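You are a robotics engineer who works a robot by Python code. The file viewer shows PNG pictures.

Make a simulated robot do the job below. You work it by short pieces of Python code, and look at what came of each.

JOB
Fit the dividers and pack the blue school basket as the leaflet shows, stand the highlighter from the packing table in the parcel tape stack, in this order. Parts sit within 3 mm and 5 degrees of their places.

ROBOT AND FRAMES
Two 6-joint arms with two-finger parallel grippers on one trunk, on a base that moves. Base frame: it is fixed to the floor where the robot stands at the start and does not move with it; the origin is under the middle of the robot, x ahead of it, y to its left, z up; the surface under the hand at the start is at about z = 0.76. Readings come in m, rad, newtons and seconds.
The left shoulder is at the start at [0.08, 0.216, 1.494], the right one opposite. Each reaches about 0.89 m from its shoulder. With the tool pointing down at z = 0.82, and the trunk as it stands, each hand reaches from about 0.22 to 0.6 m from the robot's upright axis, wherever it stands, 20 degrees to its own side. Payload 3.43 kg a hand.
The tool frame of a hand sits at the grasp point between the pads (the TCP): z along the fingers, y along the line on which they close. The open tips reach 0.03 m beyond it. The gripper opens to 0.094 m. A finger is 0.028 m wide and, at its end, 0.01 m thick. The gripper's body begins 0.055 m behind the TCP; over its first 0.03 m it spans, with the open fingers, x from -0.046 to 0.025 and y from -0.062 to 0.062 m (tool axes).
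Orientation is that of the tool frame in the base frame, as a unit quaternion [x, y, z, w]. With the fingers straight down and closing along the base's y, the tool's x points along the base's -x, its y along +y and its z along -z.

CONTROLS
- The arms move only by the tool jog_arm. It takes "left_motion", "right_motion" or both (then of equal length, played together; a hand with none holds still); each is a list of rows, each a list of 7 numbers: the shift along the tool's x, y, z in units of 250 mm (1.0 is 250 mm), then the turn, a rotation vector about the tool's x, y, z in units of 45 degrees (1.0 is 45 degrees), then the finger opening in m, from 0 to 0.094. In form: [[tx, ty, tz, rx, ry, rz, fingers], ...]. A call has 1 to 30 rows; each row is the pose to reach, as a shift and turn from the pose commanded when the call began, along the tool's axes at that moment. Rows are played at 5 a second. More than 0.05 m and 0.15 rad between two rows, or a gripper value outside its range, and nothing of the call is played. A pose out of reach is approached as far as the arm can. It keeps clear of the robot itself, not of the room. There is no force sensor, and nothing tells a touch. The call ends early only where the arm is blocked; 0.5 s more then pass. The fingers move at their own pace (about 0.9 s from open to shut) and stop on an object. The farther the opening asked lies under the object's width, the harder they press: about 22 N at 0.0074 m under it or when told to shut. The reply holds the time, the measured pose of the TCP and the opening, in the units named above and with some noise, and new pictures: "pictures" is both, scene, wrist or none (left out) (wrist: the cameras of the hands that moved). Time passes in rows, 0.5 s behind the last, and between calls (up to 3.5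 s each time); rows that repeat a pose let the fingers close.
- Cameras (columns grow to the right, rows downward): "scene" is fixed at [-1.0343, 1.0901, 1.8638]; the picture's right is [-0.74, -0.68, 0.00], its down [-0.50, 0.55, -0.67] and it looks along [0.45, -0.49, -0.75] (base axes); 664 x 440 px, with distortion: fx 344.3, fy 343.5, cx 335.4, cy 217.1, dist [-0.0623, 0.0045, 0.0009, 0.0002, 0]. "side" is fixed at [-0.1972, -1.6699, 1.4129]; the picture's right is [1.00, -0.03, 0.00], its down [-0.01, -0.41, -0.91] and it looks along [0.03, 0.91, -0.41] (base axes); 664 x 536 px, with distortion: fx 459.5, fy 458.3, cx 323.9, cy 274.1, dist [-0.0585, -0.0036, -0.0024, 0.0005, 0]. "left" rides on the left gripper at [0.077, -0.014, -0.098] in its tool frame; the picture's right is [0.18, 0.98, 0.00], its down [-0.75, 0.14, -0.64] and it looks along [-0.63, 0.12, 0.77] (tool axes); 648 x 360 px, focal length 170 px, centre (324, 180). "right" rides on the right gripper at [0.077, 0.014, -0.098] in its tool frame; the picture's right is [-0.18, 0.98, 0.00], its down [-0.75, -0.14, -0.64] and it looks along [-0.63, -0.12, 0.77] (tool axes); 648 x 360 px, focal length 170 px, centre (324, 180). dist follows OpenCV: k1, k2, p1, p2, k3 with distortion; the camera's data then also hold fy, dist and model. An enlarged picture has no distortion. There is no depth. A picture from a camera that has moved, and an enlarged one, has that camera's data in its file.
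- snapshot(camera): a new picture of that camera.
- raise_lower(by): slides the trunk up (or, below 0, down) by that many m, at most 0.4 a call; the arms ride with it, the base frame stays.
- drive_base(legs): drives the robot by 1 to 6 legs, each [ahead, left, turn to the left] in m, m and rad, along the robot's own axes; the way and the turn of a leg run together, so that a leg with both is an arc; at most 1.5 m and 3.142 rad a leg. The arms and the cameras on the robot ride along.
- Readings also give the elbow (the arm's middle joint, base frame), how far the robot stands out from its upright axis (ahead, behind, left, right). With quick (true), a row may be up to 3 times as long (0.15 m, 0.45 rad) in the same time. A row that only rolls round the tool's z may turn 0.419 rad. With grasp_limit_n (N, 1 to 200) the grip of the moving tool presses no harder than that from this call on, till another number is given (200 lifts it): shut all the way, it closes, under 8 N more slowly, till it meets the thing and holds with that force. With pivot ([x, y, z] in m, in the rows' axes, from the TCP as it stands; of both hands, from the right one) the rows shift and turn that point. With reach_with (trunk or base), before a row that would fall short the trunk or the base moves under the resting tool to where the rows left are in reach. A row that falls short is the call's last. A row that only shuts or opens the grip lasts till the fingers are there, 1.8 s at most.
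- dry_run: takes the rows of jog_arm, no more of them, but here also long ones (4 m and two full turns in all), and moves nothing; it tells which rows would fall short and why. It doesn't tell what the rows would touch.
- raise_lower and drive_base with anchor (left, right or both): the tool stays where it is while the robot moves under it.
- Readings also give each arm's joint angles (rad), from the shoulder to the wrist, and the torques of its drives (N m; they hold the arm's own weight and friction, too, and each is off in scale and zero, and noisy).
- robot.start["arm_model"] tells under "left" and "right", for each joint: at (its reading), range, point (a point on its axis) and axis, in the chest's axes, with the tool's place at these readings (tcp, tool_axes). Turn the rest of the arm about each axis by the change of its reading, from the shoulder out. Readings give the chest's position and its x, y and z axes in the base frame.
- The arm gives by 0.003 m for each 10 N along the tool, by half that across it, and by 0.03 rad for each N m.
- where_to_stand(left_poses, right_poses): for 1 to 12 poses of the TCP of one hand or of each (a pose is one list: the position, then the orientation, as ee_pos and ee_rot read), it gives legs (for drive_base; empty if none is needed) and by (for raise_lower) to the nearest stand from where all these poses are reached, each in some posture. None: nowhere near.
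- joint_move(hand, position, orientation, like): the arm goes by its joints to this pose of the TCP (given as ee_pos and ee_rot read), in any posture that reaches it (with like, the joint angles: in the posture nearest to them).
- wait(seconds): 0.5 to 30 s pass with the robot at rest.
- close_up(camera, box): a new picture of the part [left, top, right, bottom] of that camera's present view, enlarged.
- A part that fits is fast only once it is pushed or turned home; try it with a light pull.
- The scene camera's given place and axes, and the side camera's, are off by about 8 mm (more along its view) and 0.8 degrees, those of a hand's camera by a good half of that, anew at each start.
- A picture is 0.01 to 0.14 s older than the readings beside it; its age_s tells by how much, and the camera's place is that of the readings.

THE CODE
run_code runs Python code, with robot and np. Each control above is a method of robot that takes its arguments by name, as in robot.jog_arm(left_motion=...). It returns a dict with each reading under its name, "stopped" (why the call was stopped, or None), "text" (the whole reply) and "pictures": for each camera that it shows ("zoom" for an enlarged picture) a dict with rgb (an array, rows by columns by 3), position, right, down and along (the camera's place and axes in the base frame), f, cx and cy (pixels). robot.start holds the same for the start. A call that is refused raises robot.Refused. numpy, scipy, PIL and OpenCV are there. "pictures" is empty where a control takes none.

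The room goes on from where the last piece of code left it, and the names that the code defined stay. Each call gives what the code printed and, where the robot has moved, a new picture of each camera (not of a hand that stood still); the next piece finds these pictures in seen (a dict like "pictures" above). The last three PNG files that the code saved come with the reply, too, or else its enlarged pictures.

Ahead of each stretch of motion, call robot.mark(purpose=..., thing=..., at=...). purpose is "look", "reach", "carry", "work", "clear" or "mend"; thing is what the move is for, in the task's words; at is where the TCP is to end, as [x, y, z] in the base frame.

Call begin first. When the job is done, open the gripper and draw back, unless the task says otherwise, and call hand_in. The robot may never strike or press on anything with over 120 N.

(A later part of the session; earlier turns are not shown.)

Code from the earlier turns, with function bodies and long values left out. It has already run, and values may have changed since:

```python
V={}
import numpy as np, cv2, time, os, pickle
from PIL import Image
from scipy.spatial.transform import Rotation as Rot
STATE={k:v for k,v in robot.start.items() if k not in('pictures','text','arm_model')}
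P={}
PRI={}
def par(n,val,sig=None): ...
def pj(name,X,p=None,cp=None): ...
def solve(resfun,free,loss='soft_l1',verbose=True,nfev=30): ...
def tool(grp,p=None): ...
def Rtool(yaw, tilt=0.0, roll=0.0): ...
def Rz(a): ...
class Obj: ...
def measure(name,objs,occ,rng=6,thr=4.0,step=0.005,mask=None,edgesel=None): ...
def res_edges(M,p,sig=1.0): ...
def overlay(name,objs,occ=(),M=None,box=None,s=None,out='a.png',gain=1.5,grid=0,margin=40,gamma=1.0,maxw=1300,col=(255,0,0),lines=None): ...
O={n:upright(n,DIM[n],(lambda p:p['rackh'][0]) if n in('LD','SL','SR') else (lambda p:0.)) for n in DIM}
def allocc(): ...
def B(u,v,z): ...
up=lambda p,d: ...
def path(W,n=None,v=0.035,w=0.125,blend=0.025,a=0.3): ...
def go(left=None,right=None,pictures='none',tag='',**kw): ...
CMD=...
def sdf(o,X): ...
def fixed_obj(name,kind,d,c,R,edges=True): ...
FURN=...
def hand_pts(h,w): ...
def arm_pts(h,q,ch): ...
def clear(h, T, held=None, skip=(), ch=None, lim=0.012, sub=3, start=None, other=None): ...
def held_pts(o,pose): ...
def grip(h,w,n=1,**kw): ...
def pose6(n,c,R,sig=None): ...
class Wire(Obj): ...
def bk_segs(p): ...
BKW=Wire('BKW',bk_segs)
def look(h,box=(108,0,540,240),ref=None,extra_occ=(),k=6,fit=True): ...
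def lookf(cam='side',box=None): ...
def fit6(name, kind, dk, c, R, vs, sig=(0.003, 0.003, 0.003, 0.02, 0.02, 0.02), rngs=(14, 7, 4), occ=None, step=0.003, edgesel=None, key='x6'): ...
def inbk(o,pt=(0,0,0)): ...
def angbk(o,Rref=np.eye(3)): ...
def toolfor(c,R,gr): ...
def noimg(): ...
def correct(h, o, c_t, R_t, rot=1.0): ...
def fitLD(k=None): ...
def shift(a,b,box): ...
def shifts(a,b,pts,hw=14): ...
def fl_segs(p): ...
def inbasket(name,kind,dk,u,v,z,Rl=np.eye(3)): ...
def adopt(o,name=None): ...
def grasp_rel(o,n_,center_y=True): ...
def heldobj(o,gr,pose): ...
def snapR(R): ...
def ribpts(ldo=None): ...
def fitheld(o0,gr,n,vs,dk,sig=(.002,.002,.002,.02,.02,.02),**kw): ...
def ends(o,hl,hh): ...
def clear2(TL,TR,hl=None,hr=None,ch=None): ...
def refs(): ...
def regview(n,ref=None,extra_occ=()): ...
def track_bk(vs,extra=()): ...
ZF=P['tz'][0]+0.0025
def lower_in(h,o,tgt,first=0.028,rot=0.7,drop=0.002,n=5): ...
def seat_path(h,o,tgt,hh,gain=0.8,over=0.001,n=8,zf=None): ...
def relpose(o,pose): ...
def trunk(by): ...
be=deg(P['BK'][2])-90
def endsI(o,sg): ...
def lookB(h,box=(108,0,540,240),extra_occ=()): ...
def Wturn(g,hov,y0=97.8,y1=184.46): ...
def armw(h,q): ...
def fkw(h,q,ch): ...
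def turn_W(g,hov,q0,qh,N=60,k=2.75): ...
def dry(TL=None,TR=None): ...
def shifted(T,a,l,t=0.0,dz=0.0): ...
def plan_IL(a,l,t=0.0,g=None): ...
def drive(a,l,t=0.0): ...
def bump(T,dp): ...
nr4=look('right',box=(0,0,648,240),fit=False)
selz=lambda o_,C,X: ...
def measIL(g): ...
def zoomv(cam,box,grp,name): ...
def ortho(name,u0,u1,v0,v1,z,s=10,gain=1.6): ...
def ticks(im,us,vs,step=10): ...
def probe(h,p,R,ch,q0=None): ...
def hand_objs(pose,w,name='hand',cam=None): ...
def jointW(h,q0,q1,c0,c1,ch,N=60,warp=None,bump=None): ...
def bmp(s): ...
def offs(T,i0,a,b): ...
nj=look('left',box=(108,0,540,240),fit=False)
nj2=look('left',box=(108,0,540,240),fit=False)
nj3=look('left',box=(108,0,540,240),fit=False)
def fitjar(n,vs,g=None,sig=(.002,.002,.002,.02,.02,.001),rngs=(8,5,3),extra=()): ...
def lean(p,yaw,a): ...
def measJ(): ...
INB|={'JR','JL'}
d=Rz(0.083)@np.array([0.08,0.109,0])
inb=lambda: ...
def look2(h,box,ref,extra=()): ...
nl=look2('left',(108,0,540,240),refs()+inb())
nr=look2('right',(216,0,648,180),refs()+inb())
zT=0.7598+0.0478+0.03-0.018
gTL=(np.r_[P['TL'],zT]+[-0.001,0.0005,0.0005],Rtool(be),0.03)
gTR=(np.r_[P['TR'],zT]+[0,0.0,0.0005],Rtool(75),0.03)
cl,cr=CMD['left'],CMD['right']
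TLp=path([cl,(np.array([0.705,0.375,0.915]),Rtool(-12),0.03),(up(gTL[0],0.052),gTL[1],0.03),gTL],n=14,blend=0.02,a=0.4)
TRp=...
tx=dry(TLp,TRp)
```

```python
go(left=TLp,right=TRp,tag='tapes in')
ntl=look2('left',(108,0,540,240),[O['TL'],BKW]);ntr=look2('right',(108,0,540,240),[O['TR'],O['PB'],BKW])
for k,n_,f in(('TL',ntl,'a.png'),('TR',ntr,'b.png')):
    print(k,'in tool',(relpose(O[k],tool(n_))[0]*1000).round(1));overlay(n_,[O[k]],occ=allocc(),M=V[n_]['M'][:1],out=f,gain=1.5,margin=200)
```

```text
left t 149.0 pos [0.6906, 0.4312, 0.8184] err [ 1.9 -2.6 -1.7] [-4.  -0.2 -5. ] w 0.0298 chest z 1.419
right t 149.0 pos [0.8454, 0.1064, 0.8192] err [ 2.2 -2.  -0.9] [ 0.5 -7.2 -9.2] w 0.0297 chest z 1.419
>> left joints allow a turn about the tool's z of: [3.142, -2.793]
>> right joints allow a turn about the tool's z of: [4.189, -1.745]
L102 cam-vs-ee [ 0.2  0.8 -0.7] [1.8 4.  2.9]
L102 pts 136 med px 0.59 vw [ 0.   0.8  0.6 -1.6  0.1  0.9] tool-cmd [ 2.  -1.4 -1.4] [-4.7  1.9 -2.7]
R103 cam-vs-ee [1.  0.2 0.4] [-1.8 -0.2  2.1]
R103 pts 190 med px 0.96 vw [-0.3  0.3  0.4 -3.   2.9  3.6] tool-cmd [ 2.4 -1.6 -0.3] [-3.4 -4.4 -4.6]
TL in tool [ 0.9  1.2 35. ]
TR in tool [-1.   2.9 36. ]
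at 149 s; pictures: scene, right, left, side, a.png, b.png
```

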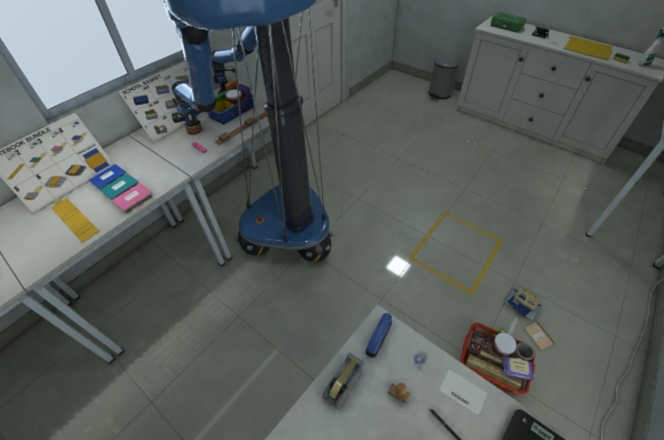

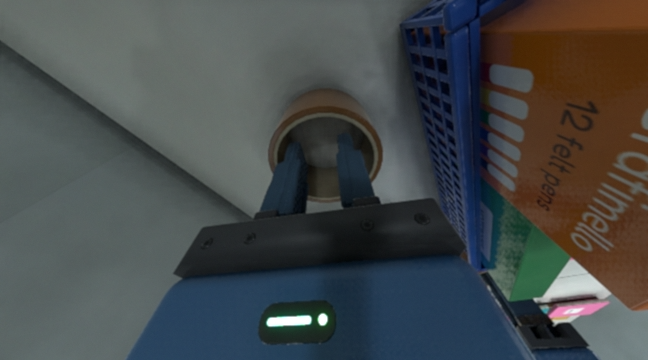

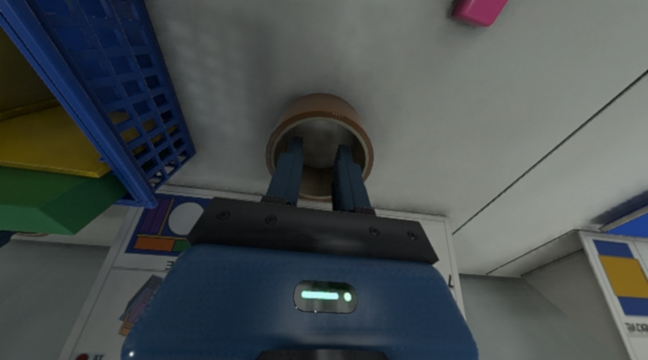

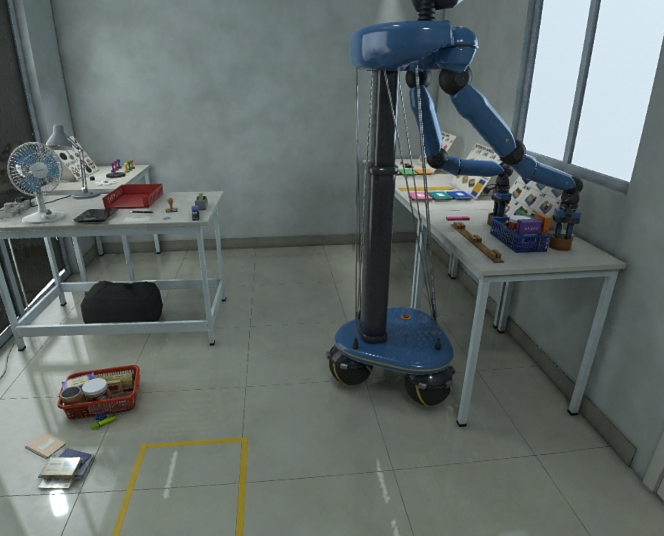

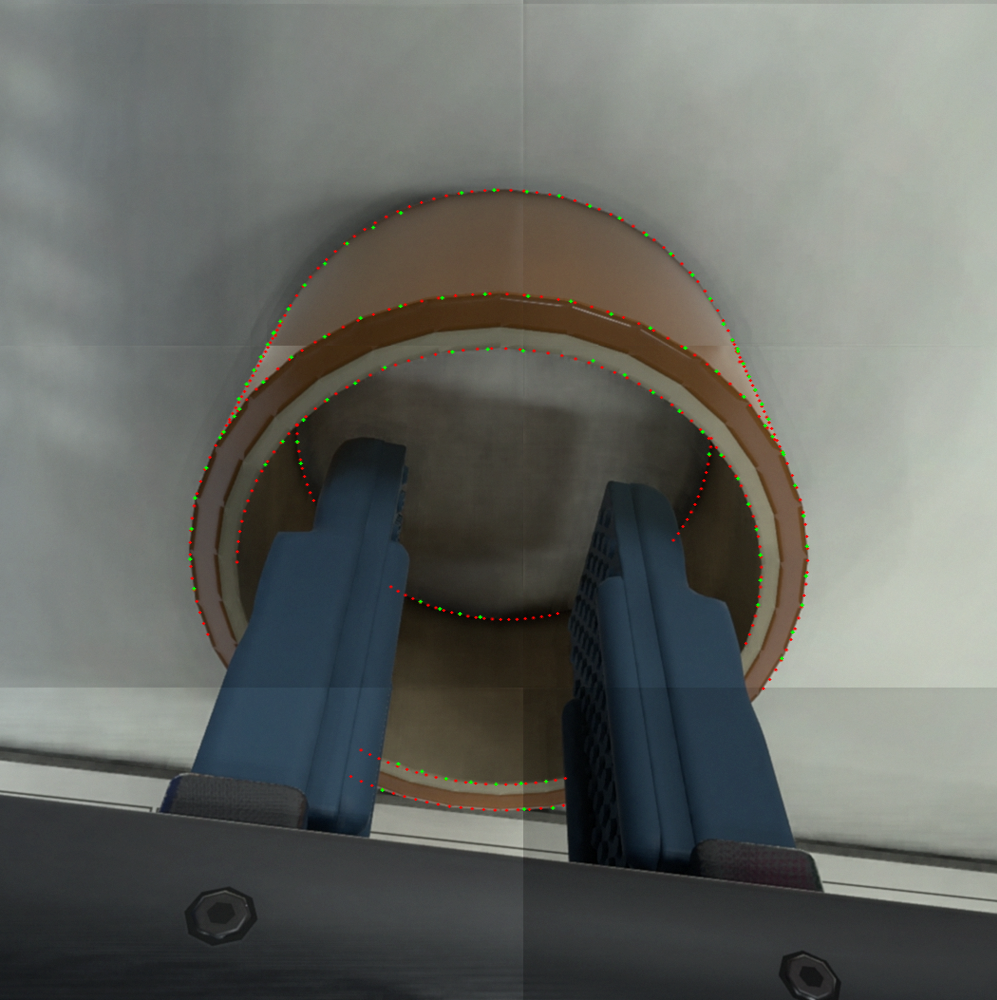

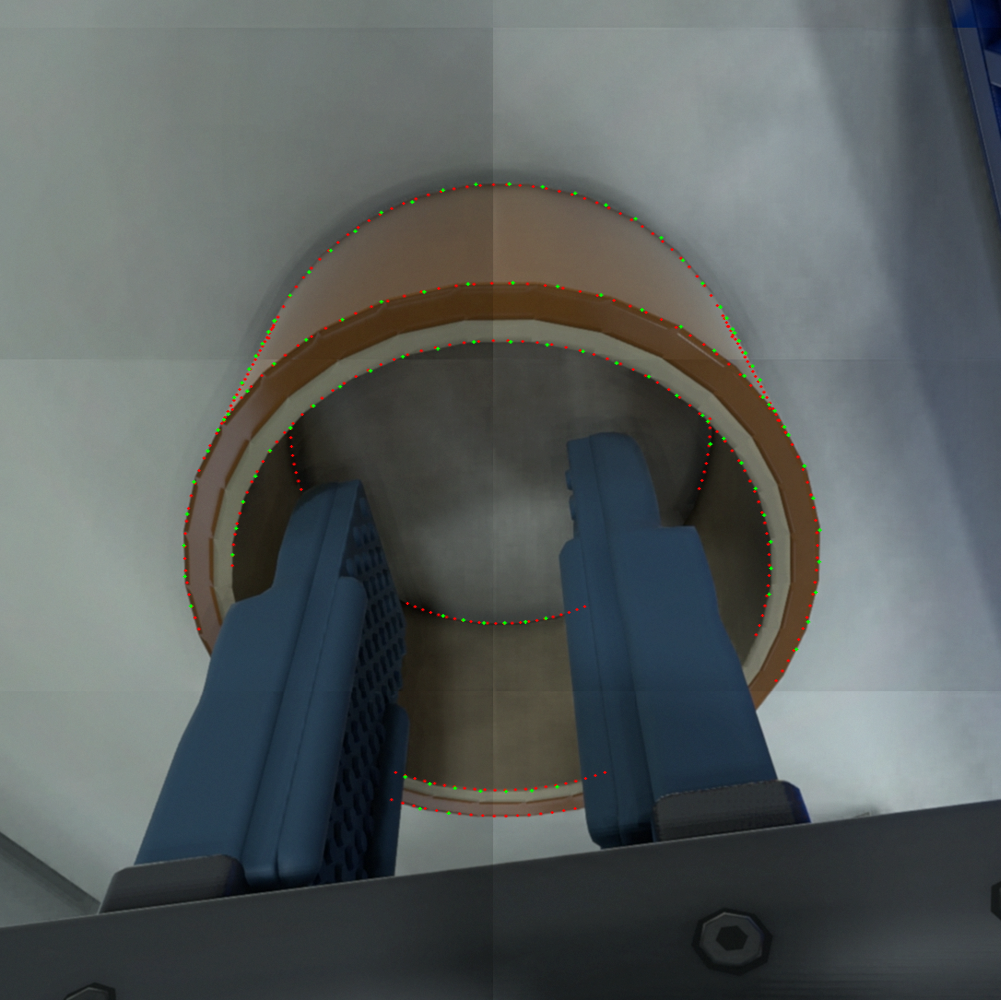

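```python
grip('left',0.060);print(STATE['left_joint torques'])
ntl2=look('left',box=(108,0,540,240),fit=False);regview(ntl2,ref=[BKW,O['NB']])
cc,RR=O['TL'].posef(P);ot,M=fit6('TL','cyl','dT',cc,RR,[ntl2],sig=(.002,.002,.001,.01,.01,.001),rngs=(12,6,3),occ=[x for x in allocc()])
print((relpose(ot,tool(ntl2))[0]*1000).round(1));overlay(ntl2,[ot],occ=[ot],M=M,out='a.png',gain=1.5,margin=200)
```

```text
left t 154.2 pos [0.6907, 0.4312, 0.8181] err [ 2.  -2.6 -2. ] [-2.  -0.1 -5. ] w 0.053 chest z 1.419
>> left joints allow a turn about the tool's z of: [3.142, -2.793]
[-0.49, 13.24, 0.47, 8.31, 0.1, 0.0, 0.1]
L104 cam-vs-ee [ 0.2  0.8 -0.7] [0.1 3.9 2.9]
L104 pts 34 med px 0.09 vw [ 0.3 -0.1  0.3 -0.  -0.  -0.1] tool-cmd [ 2.4 -2.3 -2. ] [-2.   1.9 -3.7]
TL [('L104', 97, 0.49)] shift [ 0.7 -2.  -0.4 -0.3  1.2  0. ] sd [0.1 0.  0.1 1.5 1.2 1. ]
[ 0.6 -0.1 34.8]
at 154 s; pictures: scene, left, side, a.png
```

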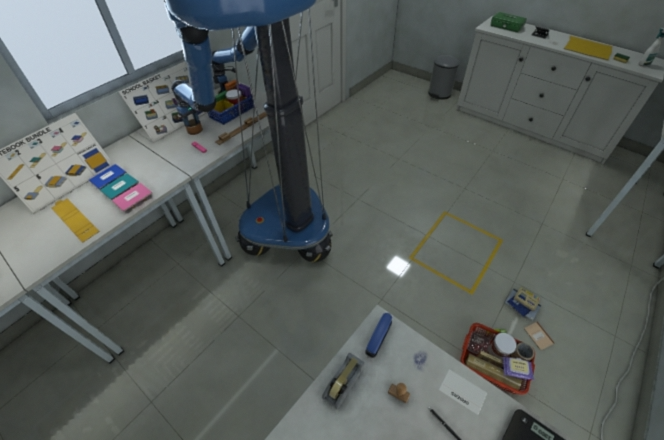

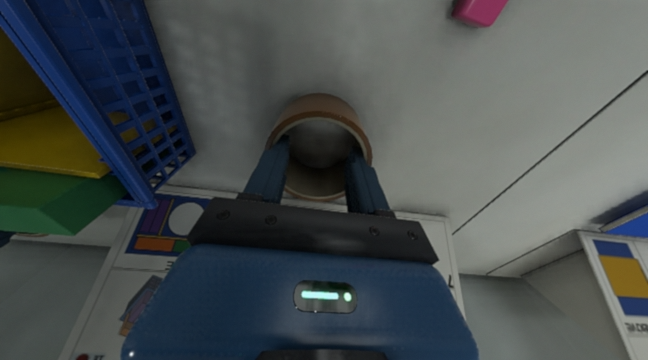

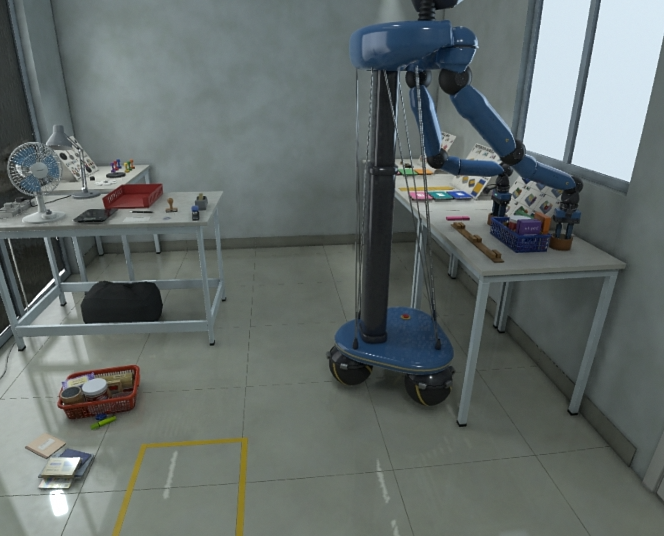

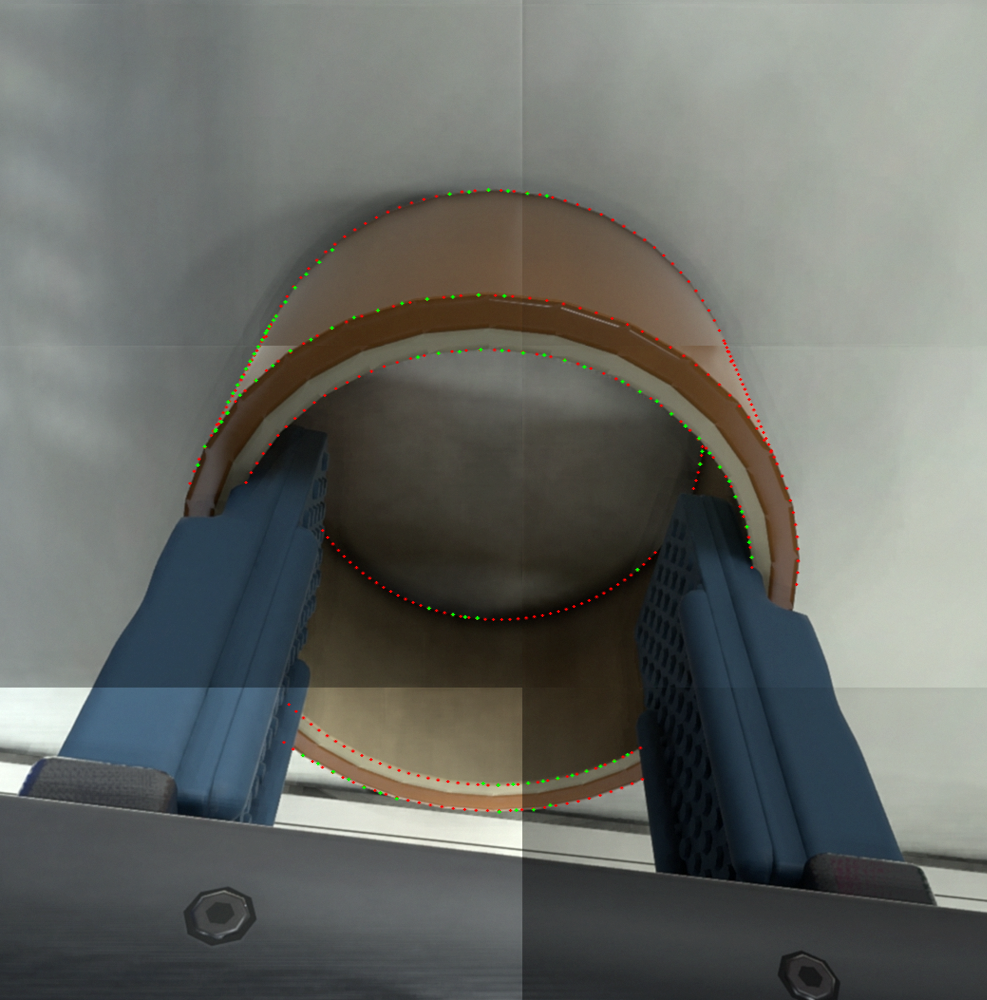

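```python
GT={'left':relpose(ot,tool(ntl2))};TL0=O.pop('TL')
tT=B(0.074,0.0169,0)
robot.mark(purpose='carry',thing='first parcel tape roll',at=[float(tT[0]),float(tT[1]),0.821])
c=CMD['left'];go(left=path([c,(up(c[0],0.03),c[1],c[2])],n=4,a=0.5),tag='TL lift')
def fittape(h,n,vs,sig=(.0015,.0015,.003,.02,.02,.001),rngs=(10,6,3),extra=()):
    t,R=tool(n);g=GT[h];c=t+R@g[0];Ro=R@g[1];o0=fixed_obj('T','cyl',P['dT'],c,Ro)
    par('x6',np.zeros(6),sig);pf=lambda p:(c+Ro@p['x6'][:3],Ro@Rot.from_rotvec(p['x6'][3:]).as_matrix());a=Obj('T','cyl',lambda p:p['dT'],pf)
    for rng in rngs:
        M=sum([measure(v,[a],allocc()+[a]+list(extra),rng=rng if V[v]['cam'] in('left','right') else max(3,rng//2),step=0.003) for v in vs],[])
        sd=solve(lambda p:res_edges(M,p,max(rng/3,1.2)),['x6'],loss='cauchy',verbose=False)
    a=fixed_obj('T','cyl',P['dT'],*pf(P));hh=P['dT'][1]/2
    print([(m[0],len(m[2]),round(float(np.median(np.abs(res_edges([m],P)))),2)) for m in M],'shift',(P['x6']*1000).round(1),'sd',(sd['x6']*1000).round(1))
    print('in tool',(relpose(a,(t,R))[0]*1000).round(1),'bottom',inbk(a,(0,0,-hh)).round(1),'top',inbk(a,(0,0,hh)).round(1))
    return a,M
n_=look('left',box=(108,0,540,240),fit=False);a,M=fittape('left',n_,[n_]);overlay(n_,[a],occ=[a],M=M,out='a.png',gain=1.5,margin=200)
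GT['left']=relpose(a,tool(n_));hdT=held_pts(a,tool(n_))
```

```text
left t 155.5 pos [0.6911, 0.4335, 0.8495] err [ 2.4 -0.3 -0.6] [-4.  -0.2 -5. ] w 0.053 chest z 1.419
>> left joints allow a turn about the tool's z of: [3.142, -2.793]
L105 cam-vs-ee [-0.  -1.6 -1.9] [-1.   1.3  3.4]
[('L105', 202, 0.43)] shift [ 0.   0.1 -0.   0.2 -0.2 -0. ] sd [0.  0.  0.1 1.  0.7 1. ]
in tool [ 0.6 -0.  34.8] bottom [256.6 -26.5  30. ] top [256.7 -26.5  77.8]
at 156 s; pictures: scene, left, side, a.png
```

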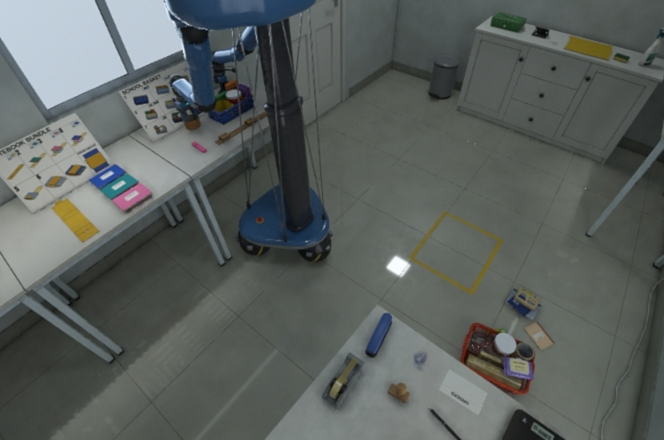

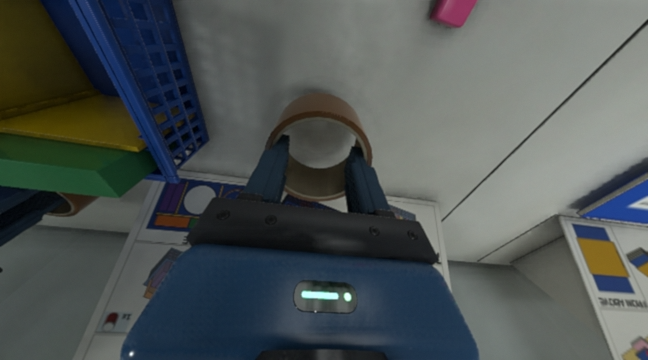

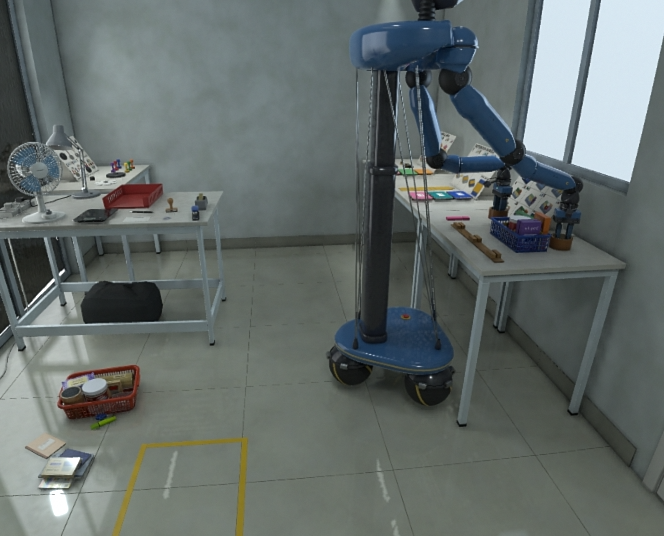

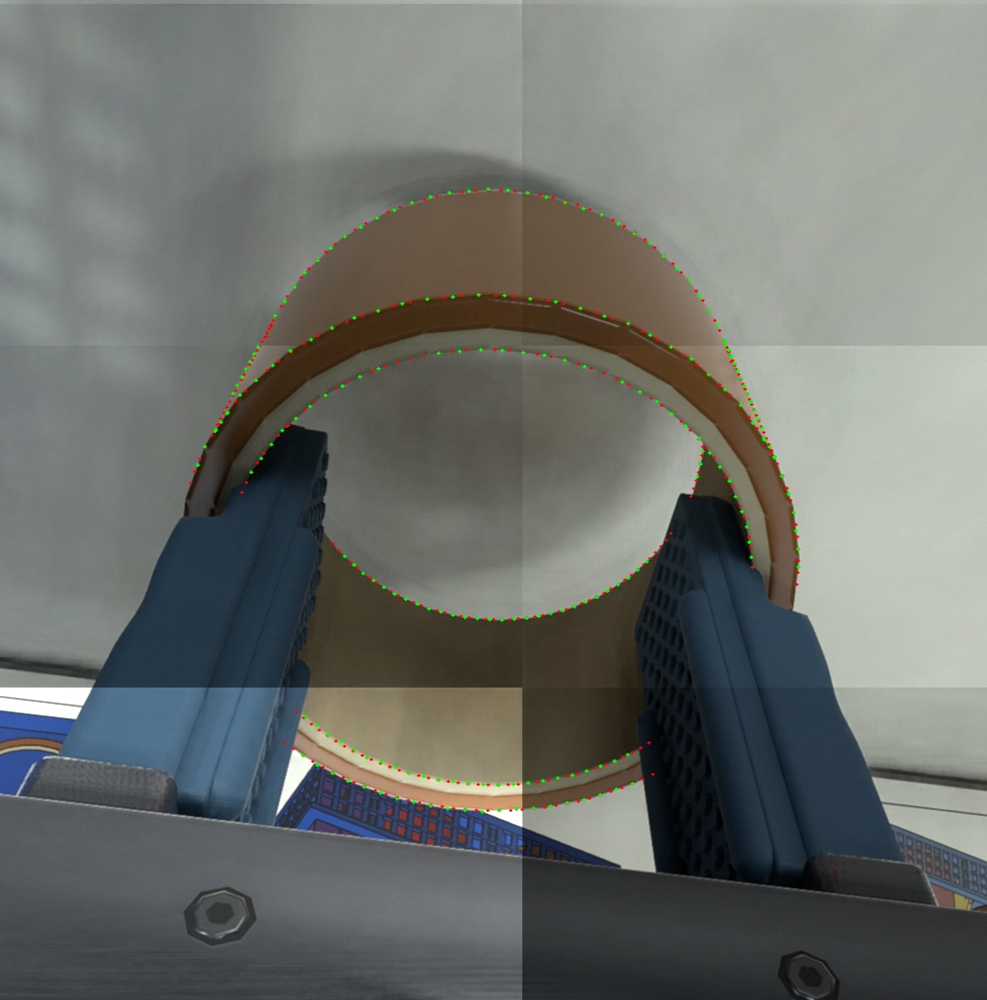

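```python
c=CMD['left'];Rp=Rtool(be);pb=GT['left'][0]+GT['left'][1]@[0,0,-P['dT'][1]/2]
hv=(B(0.074,0.0169,0.8423+0.007)-Rp@pb-np.array([0.0015,-0.0012,-0.001]),Rp,0.06)
Tc=path([c,(np.array([0.675,0.395,0.912]),Rp,0.06),(B(0.12,0.02,0.917),Rp,0.06),hv],v=0.03,blend=0.03,a=0.4)
Tw=[(p,R,0.053) for p,R,w in Tc+[(up(hv[0],-0.045),Rp,0),(up(hv[0],-0.088),Rp,0)]]
clear('left',Tw,held=hdT,start=(c[0],c[1],0.053),lim=0.015);tx=dry(Tw);print(tx);assert 'every' in tx
go(left=Tc,tag='TL over')
def measT(h,side=True):
    n=look(h,box=(108,0,540,240),fit=False);vs=[n]
    if side: vs.append(lookf('side',(480,170,570,262)))
    ht=[heldobj(TL0,GT[h],tool(n))]
    regview(n,ref=refs()+inb(),extra_occ=ht)
    a,M=fittape(h,n,vs)
    for n_,f in zip(vs,('a.png','b.png')): overlay(n_,[a,BKW]+inb(),occ=allocc()+[a],M=[m for m in M if m[0]==n_],out=f,gain=1.5)
    return a,n
a,nt1=measT('left')
```

```text
left 11 rows; joint margin 0.16 ik err 0.0000 max step 0.16 end [-34  17  70   0 -86  34]
   {('held', 'NB'): (9.3, 6.7), ('held', 'LD'): (5.5, 9.3), ('held', 'SL'): (5.5, 10.3), ('held', 'JL'): (13.5, 9.7), ('held', 'wl'): (2.3, 10.7), ('held', 'we'): (2.6, 9.7), ('held', 'rl'): (2.3, 10.3), ('held', 're'): (2.6, 9.7), ('finger', 'SL'): (6.2, 10.3), ('finger', 'JL'): (12.3, 11.0), ('finger', 'we'): (3.3, 10.7), ('finger', 're'): (3.3, 10.7), ('finger', 'JR'): (14.1, 11.0), ('body', 'JL'): (7.8, 11.0), ('held', 'table'): (2.2, 11.0)}
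every row is in reach
left t 159.9 pos [0.6608, 0.2466, 0.9063] err [ 0.5 -1.6 -2.7] [-2.  -0.1 -5. ] w 0.053 chest z 1.419
>> left joints allow a turn about the tool's z of: [3.491, -2.269]
L106 cam-vs-ee [-0.1 -0.5  1.7] [-0.8  2.2  3.2]
L106 pts 314 med px 1.50 vw [ 0.1 -0.1  0.3  2.6  1.5  3.6] tool-cmd [ 0.5 -2.  -1.6] [0.2 2.5 0.2]
[('L106', 199, 0.5), ('S107', 162, 0.53)] shift [-0.1 -0.   0.2 -1.   1.7  0. ] sd [0.  0.  0.1 0.9 0.7 1. ]
in tool [ 0.7 -0.  34.6] bottom [73.3 18.2 89.1] top [ 73.2  18.1 136.9]
at 160 s; pictures: scene, left, side, a.png, b.png
```

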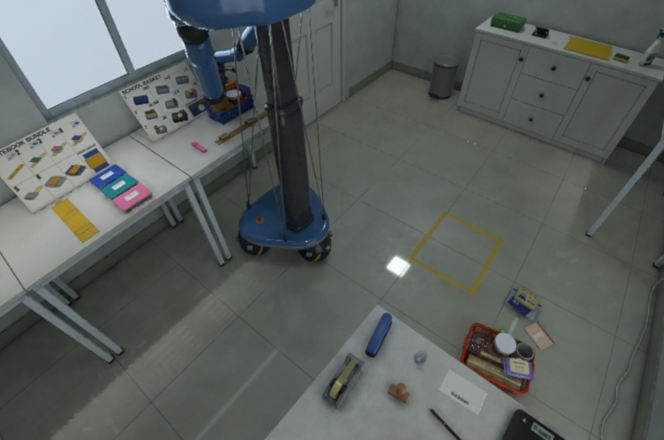

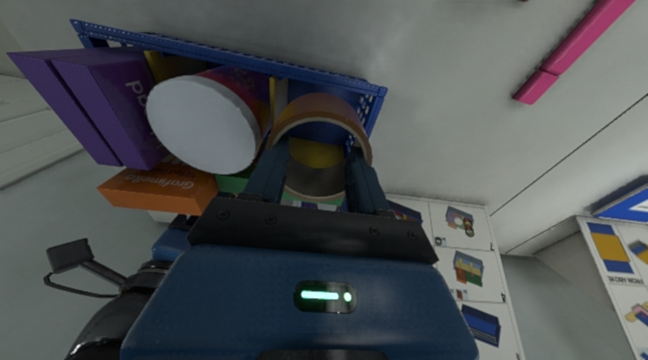

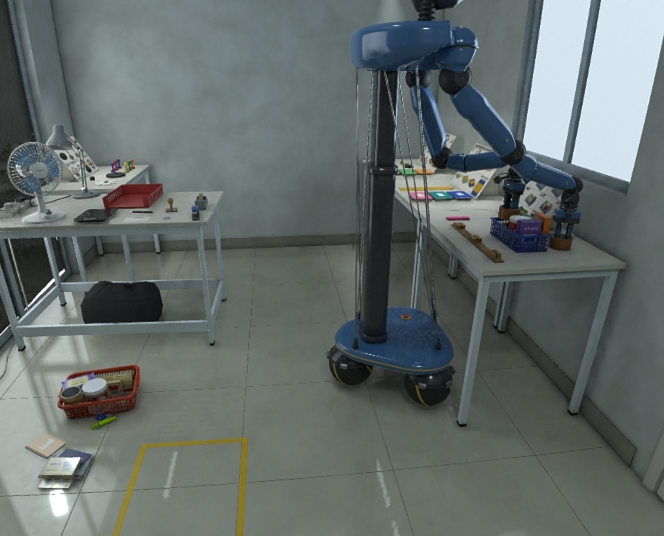

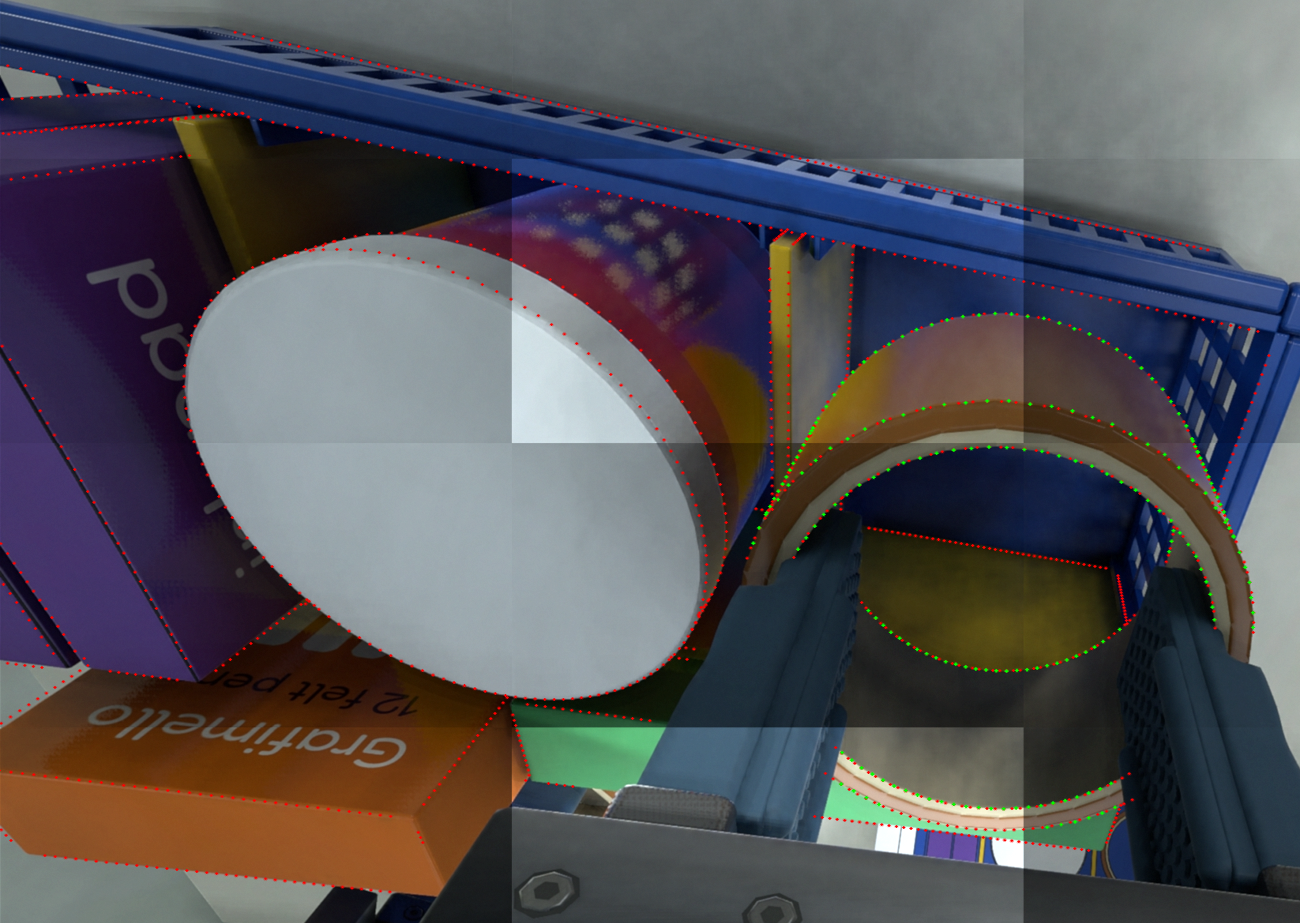

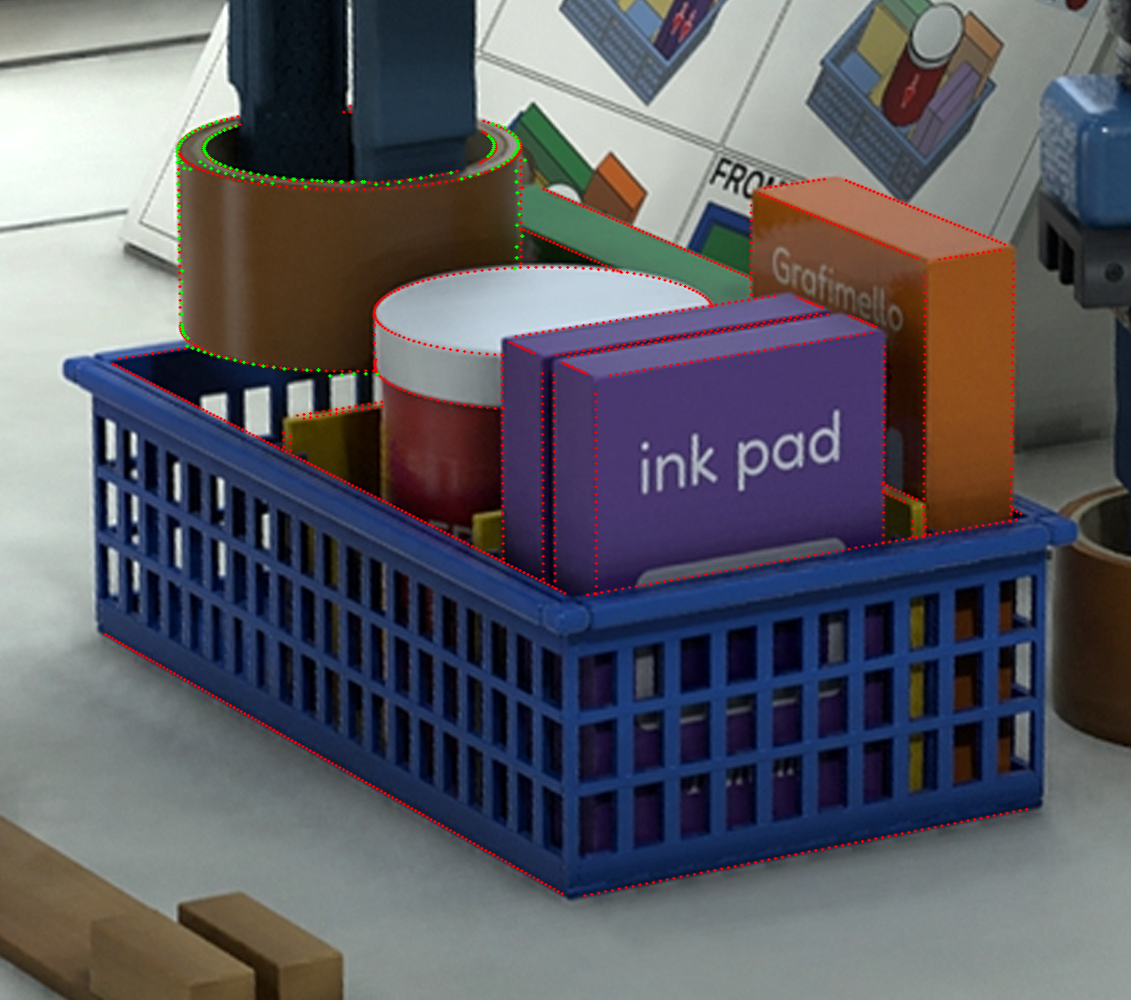

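```python
GT['left']=relpose(a,tool(nt1));c=CMD['left'];cc,RR=a.posef(P);d=B(0.074,0.0169,ZF-0.0022)-(cc-RR[:,2]*P['dT'][1]/2);d[:2]*=0.9;print(d)
s=np.array([.04,.12,.24,.39,.55,.70,.82,.91,.96,.987,1.0]);T=[(c[0]+np.r_[d[:2]*min(1,x/0.12),d[2]*x],c[1],0.06) for x in s]
print(STATE['left_joint torques']);go(left=T,tag='TL set');print(STATE['left_joint torques'])
a,nt2=measT('left',side=False)
```

```text
[ 0.0011  0.0007 -0.0888]
[-0.1, 14.45, 0.41, 8.87, 0.19, 0.08, 0.02]
left t 164.7 pos [0.6633, 0.246, 0.8216] err [ 1.8 -2.9  1.4] [-4.  -0.2 -5. ] w 0.053 chest z 1.4192
>> left joints allow a turn about the tool's z of: [3.491, -2.269]
[0.09, 11.81, 0.49, 6.06, 0.06, 0.04, 0.04]
L108 cam-vs-ee [ 0.6 -0.6 -0.8] [0.5 1.3 2.9]
L108 pts 111 med px 0.21 vw [-1.3  0.5  0.5  1.3 -1.7  0.1] tool-cmd [ 0.8 -2.8  1.5] [-2.4 -1.2 -3.5]
[('L108', 134, 0.45)] shift [-0.1 -0.1  0.1 -0.2  0.9  0. ] sd [0.1 0.  0.1 1.3 1.3 1. ]
in tool [ 0.8 -0.1 34.5] bottom [72.9 16.7  3.6] top [73.  16.6 51.3]
at 165 s; pictures: scene, left, side, a.png
```

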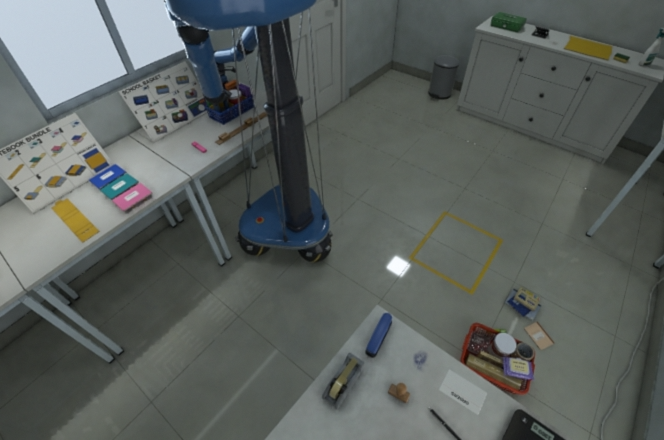

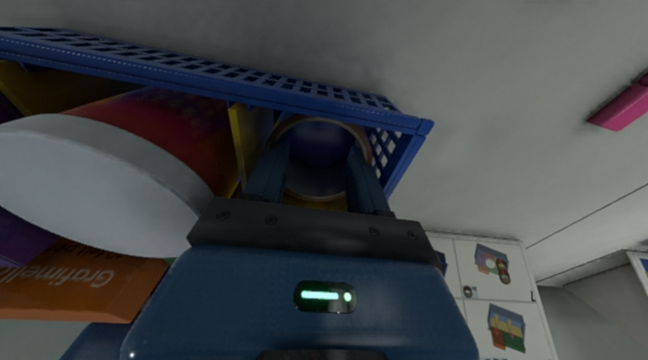

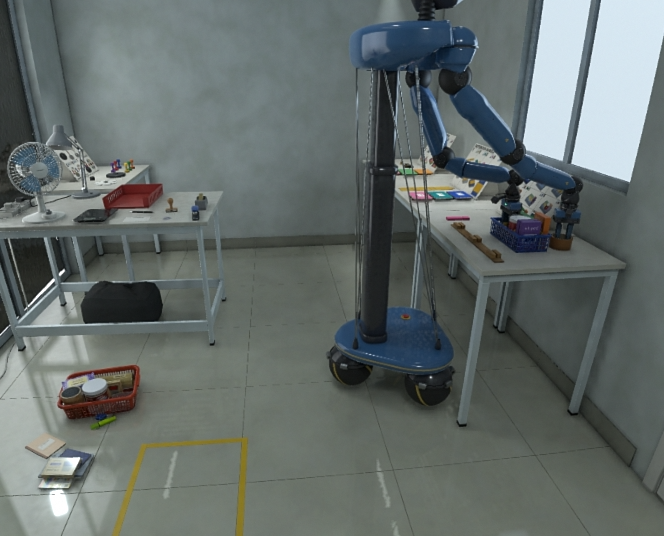

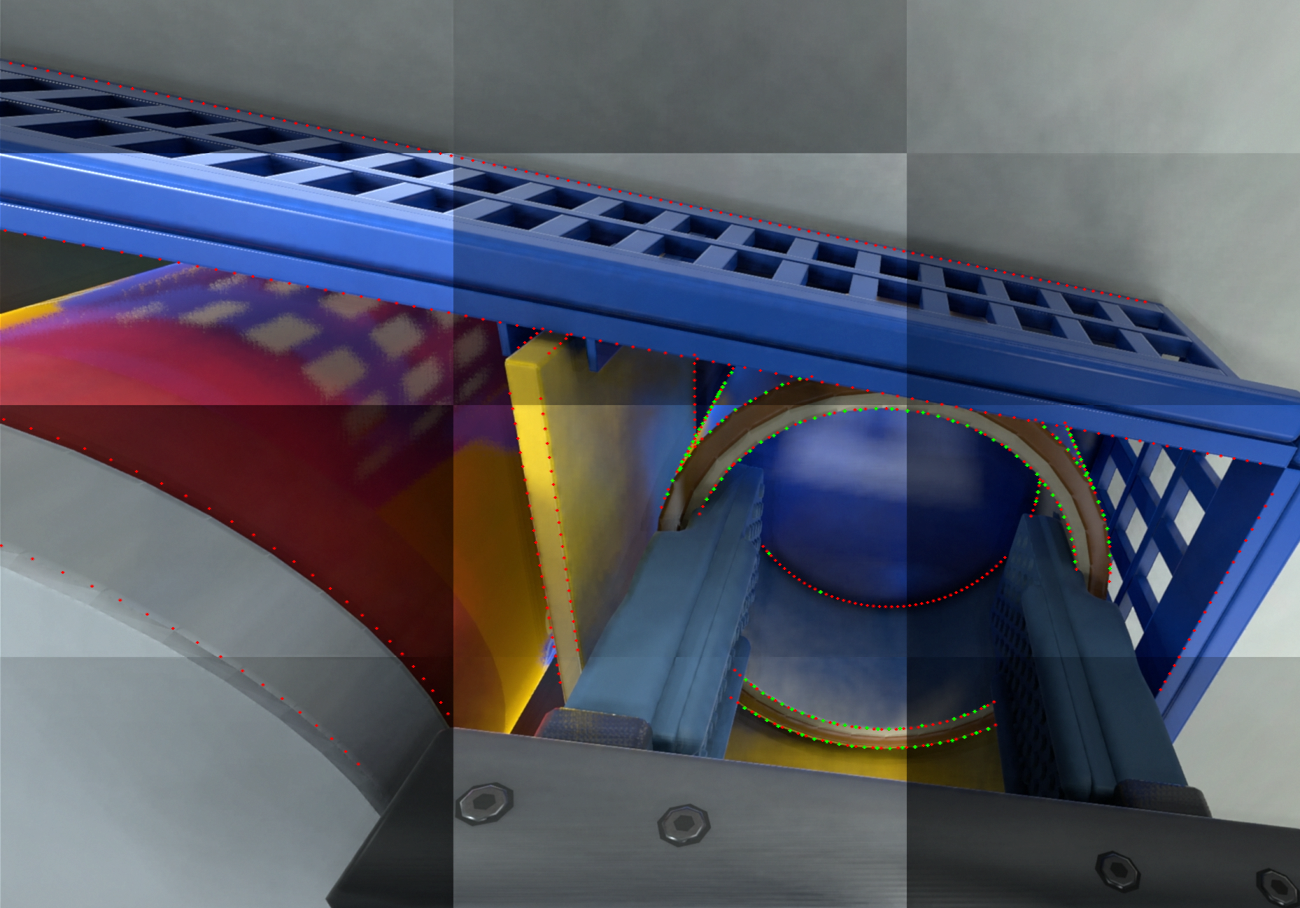

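```python
O['TL']=inbasket('TL','cyl','dT',0.0729,0.0167,0.0028+P['dT'][1]/2);INB.add('TL')
def orthoW(name,x0,x1,y0,y1,z,s=8,gain=1.0):
    xs=np.arange(x0,x1,1e-3/s);ys=np.arange(y1,y0,-1e-3/s);X,Y=np.meshgrid(xs,ys)
    q=pj(name,np.c_[X.ravel(),Y.ravel(),np.full(X.size,z)]).astype(np.float32)-0.5
    im=cv2.remap(V[name]['rgb'],q[:,0].reshape(X.shape),q[:,1].reshape(X.shape),cv2.INTER_CUBIC)
    return ticks(np.clip(im*float(gain),0,255).astype(np.uint8),xs*1000,ys*1000)
ims=[orthoW(n_,0.45,0.59,0.485,0.53,0.7598+0.007) for n_ in(nj,nj2,nj3)]
Image.fromarray(np.vstack(ims)).save('a.png')
overlay(nr4,[O['HL']],out='b.png',gain=1.2,margin=60)
s_=lookf('side',(440,205,480,228));overlay(s_,[O['HL']],out='c.png',gain=1.0,margin=40)
```

```text
at 167 s; pictures: a.png, b.png, c.png
```

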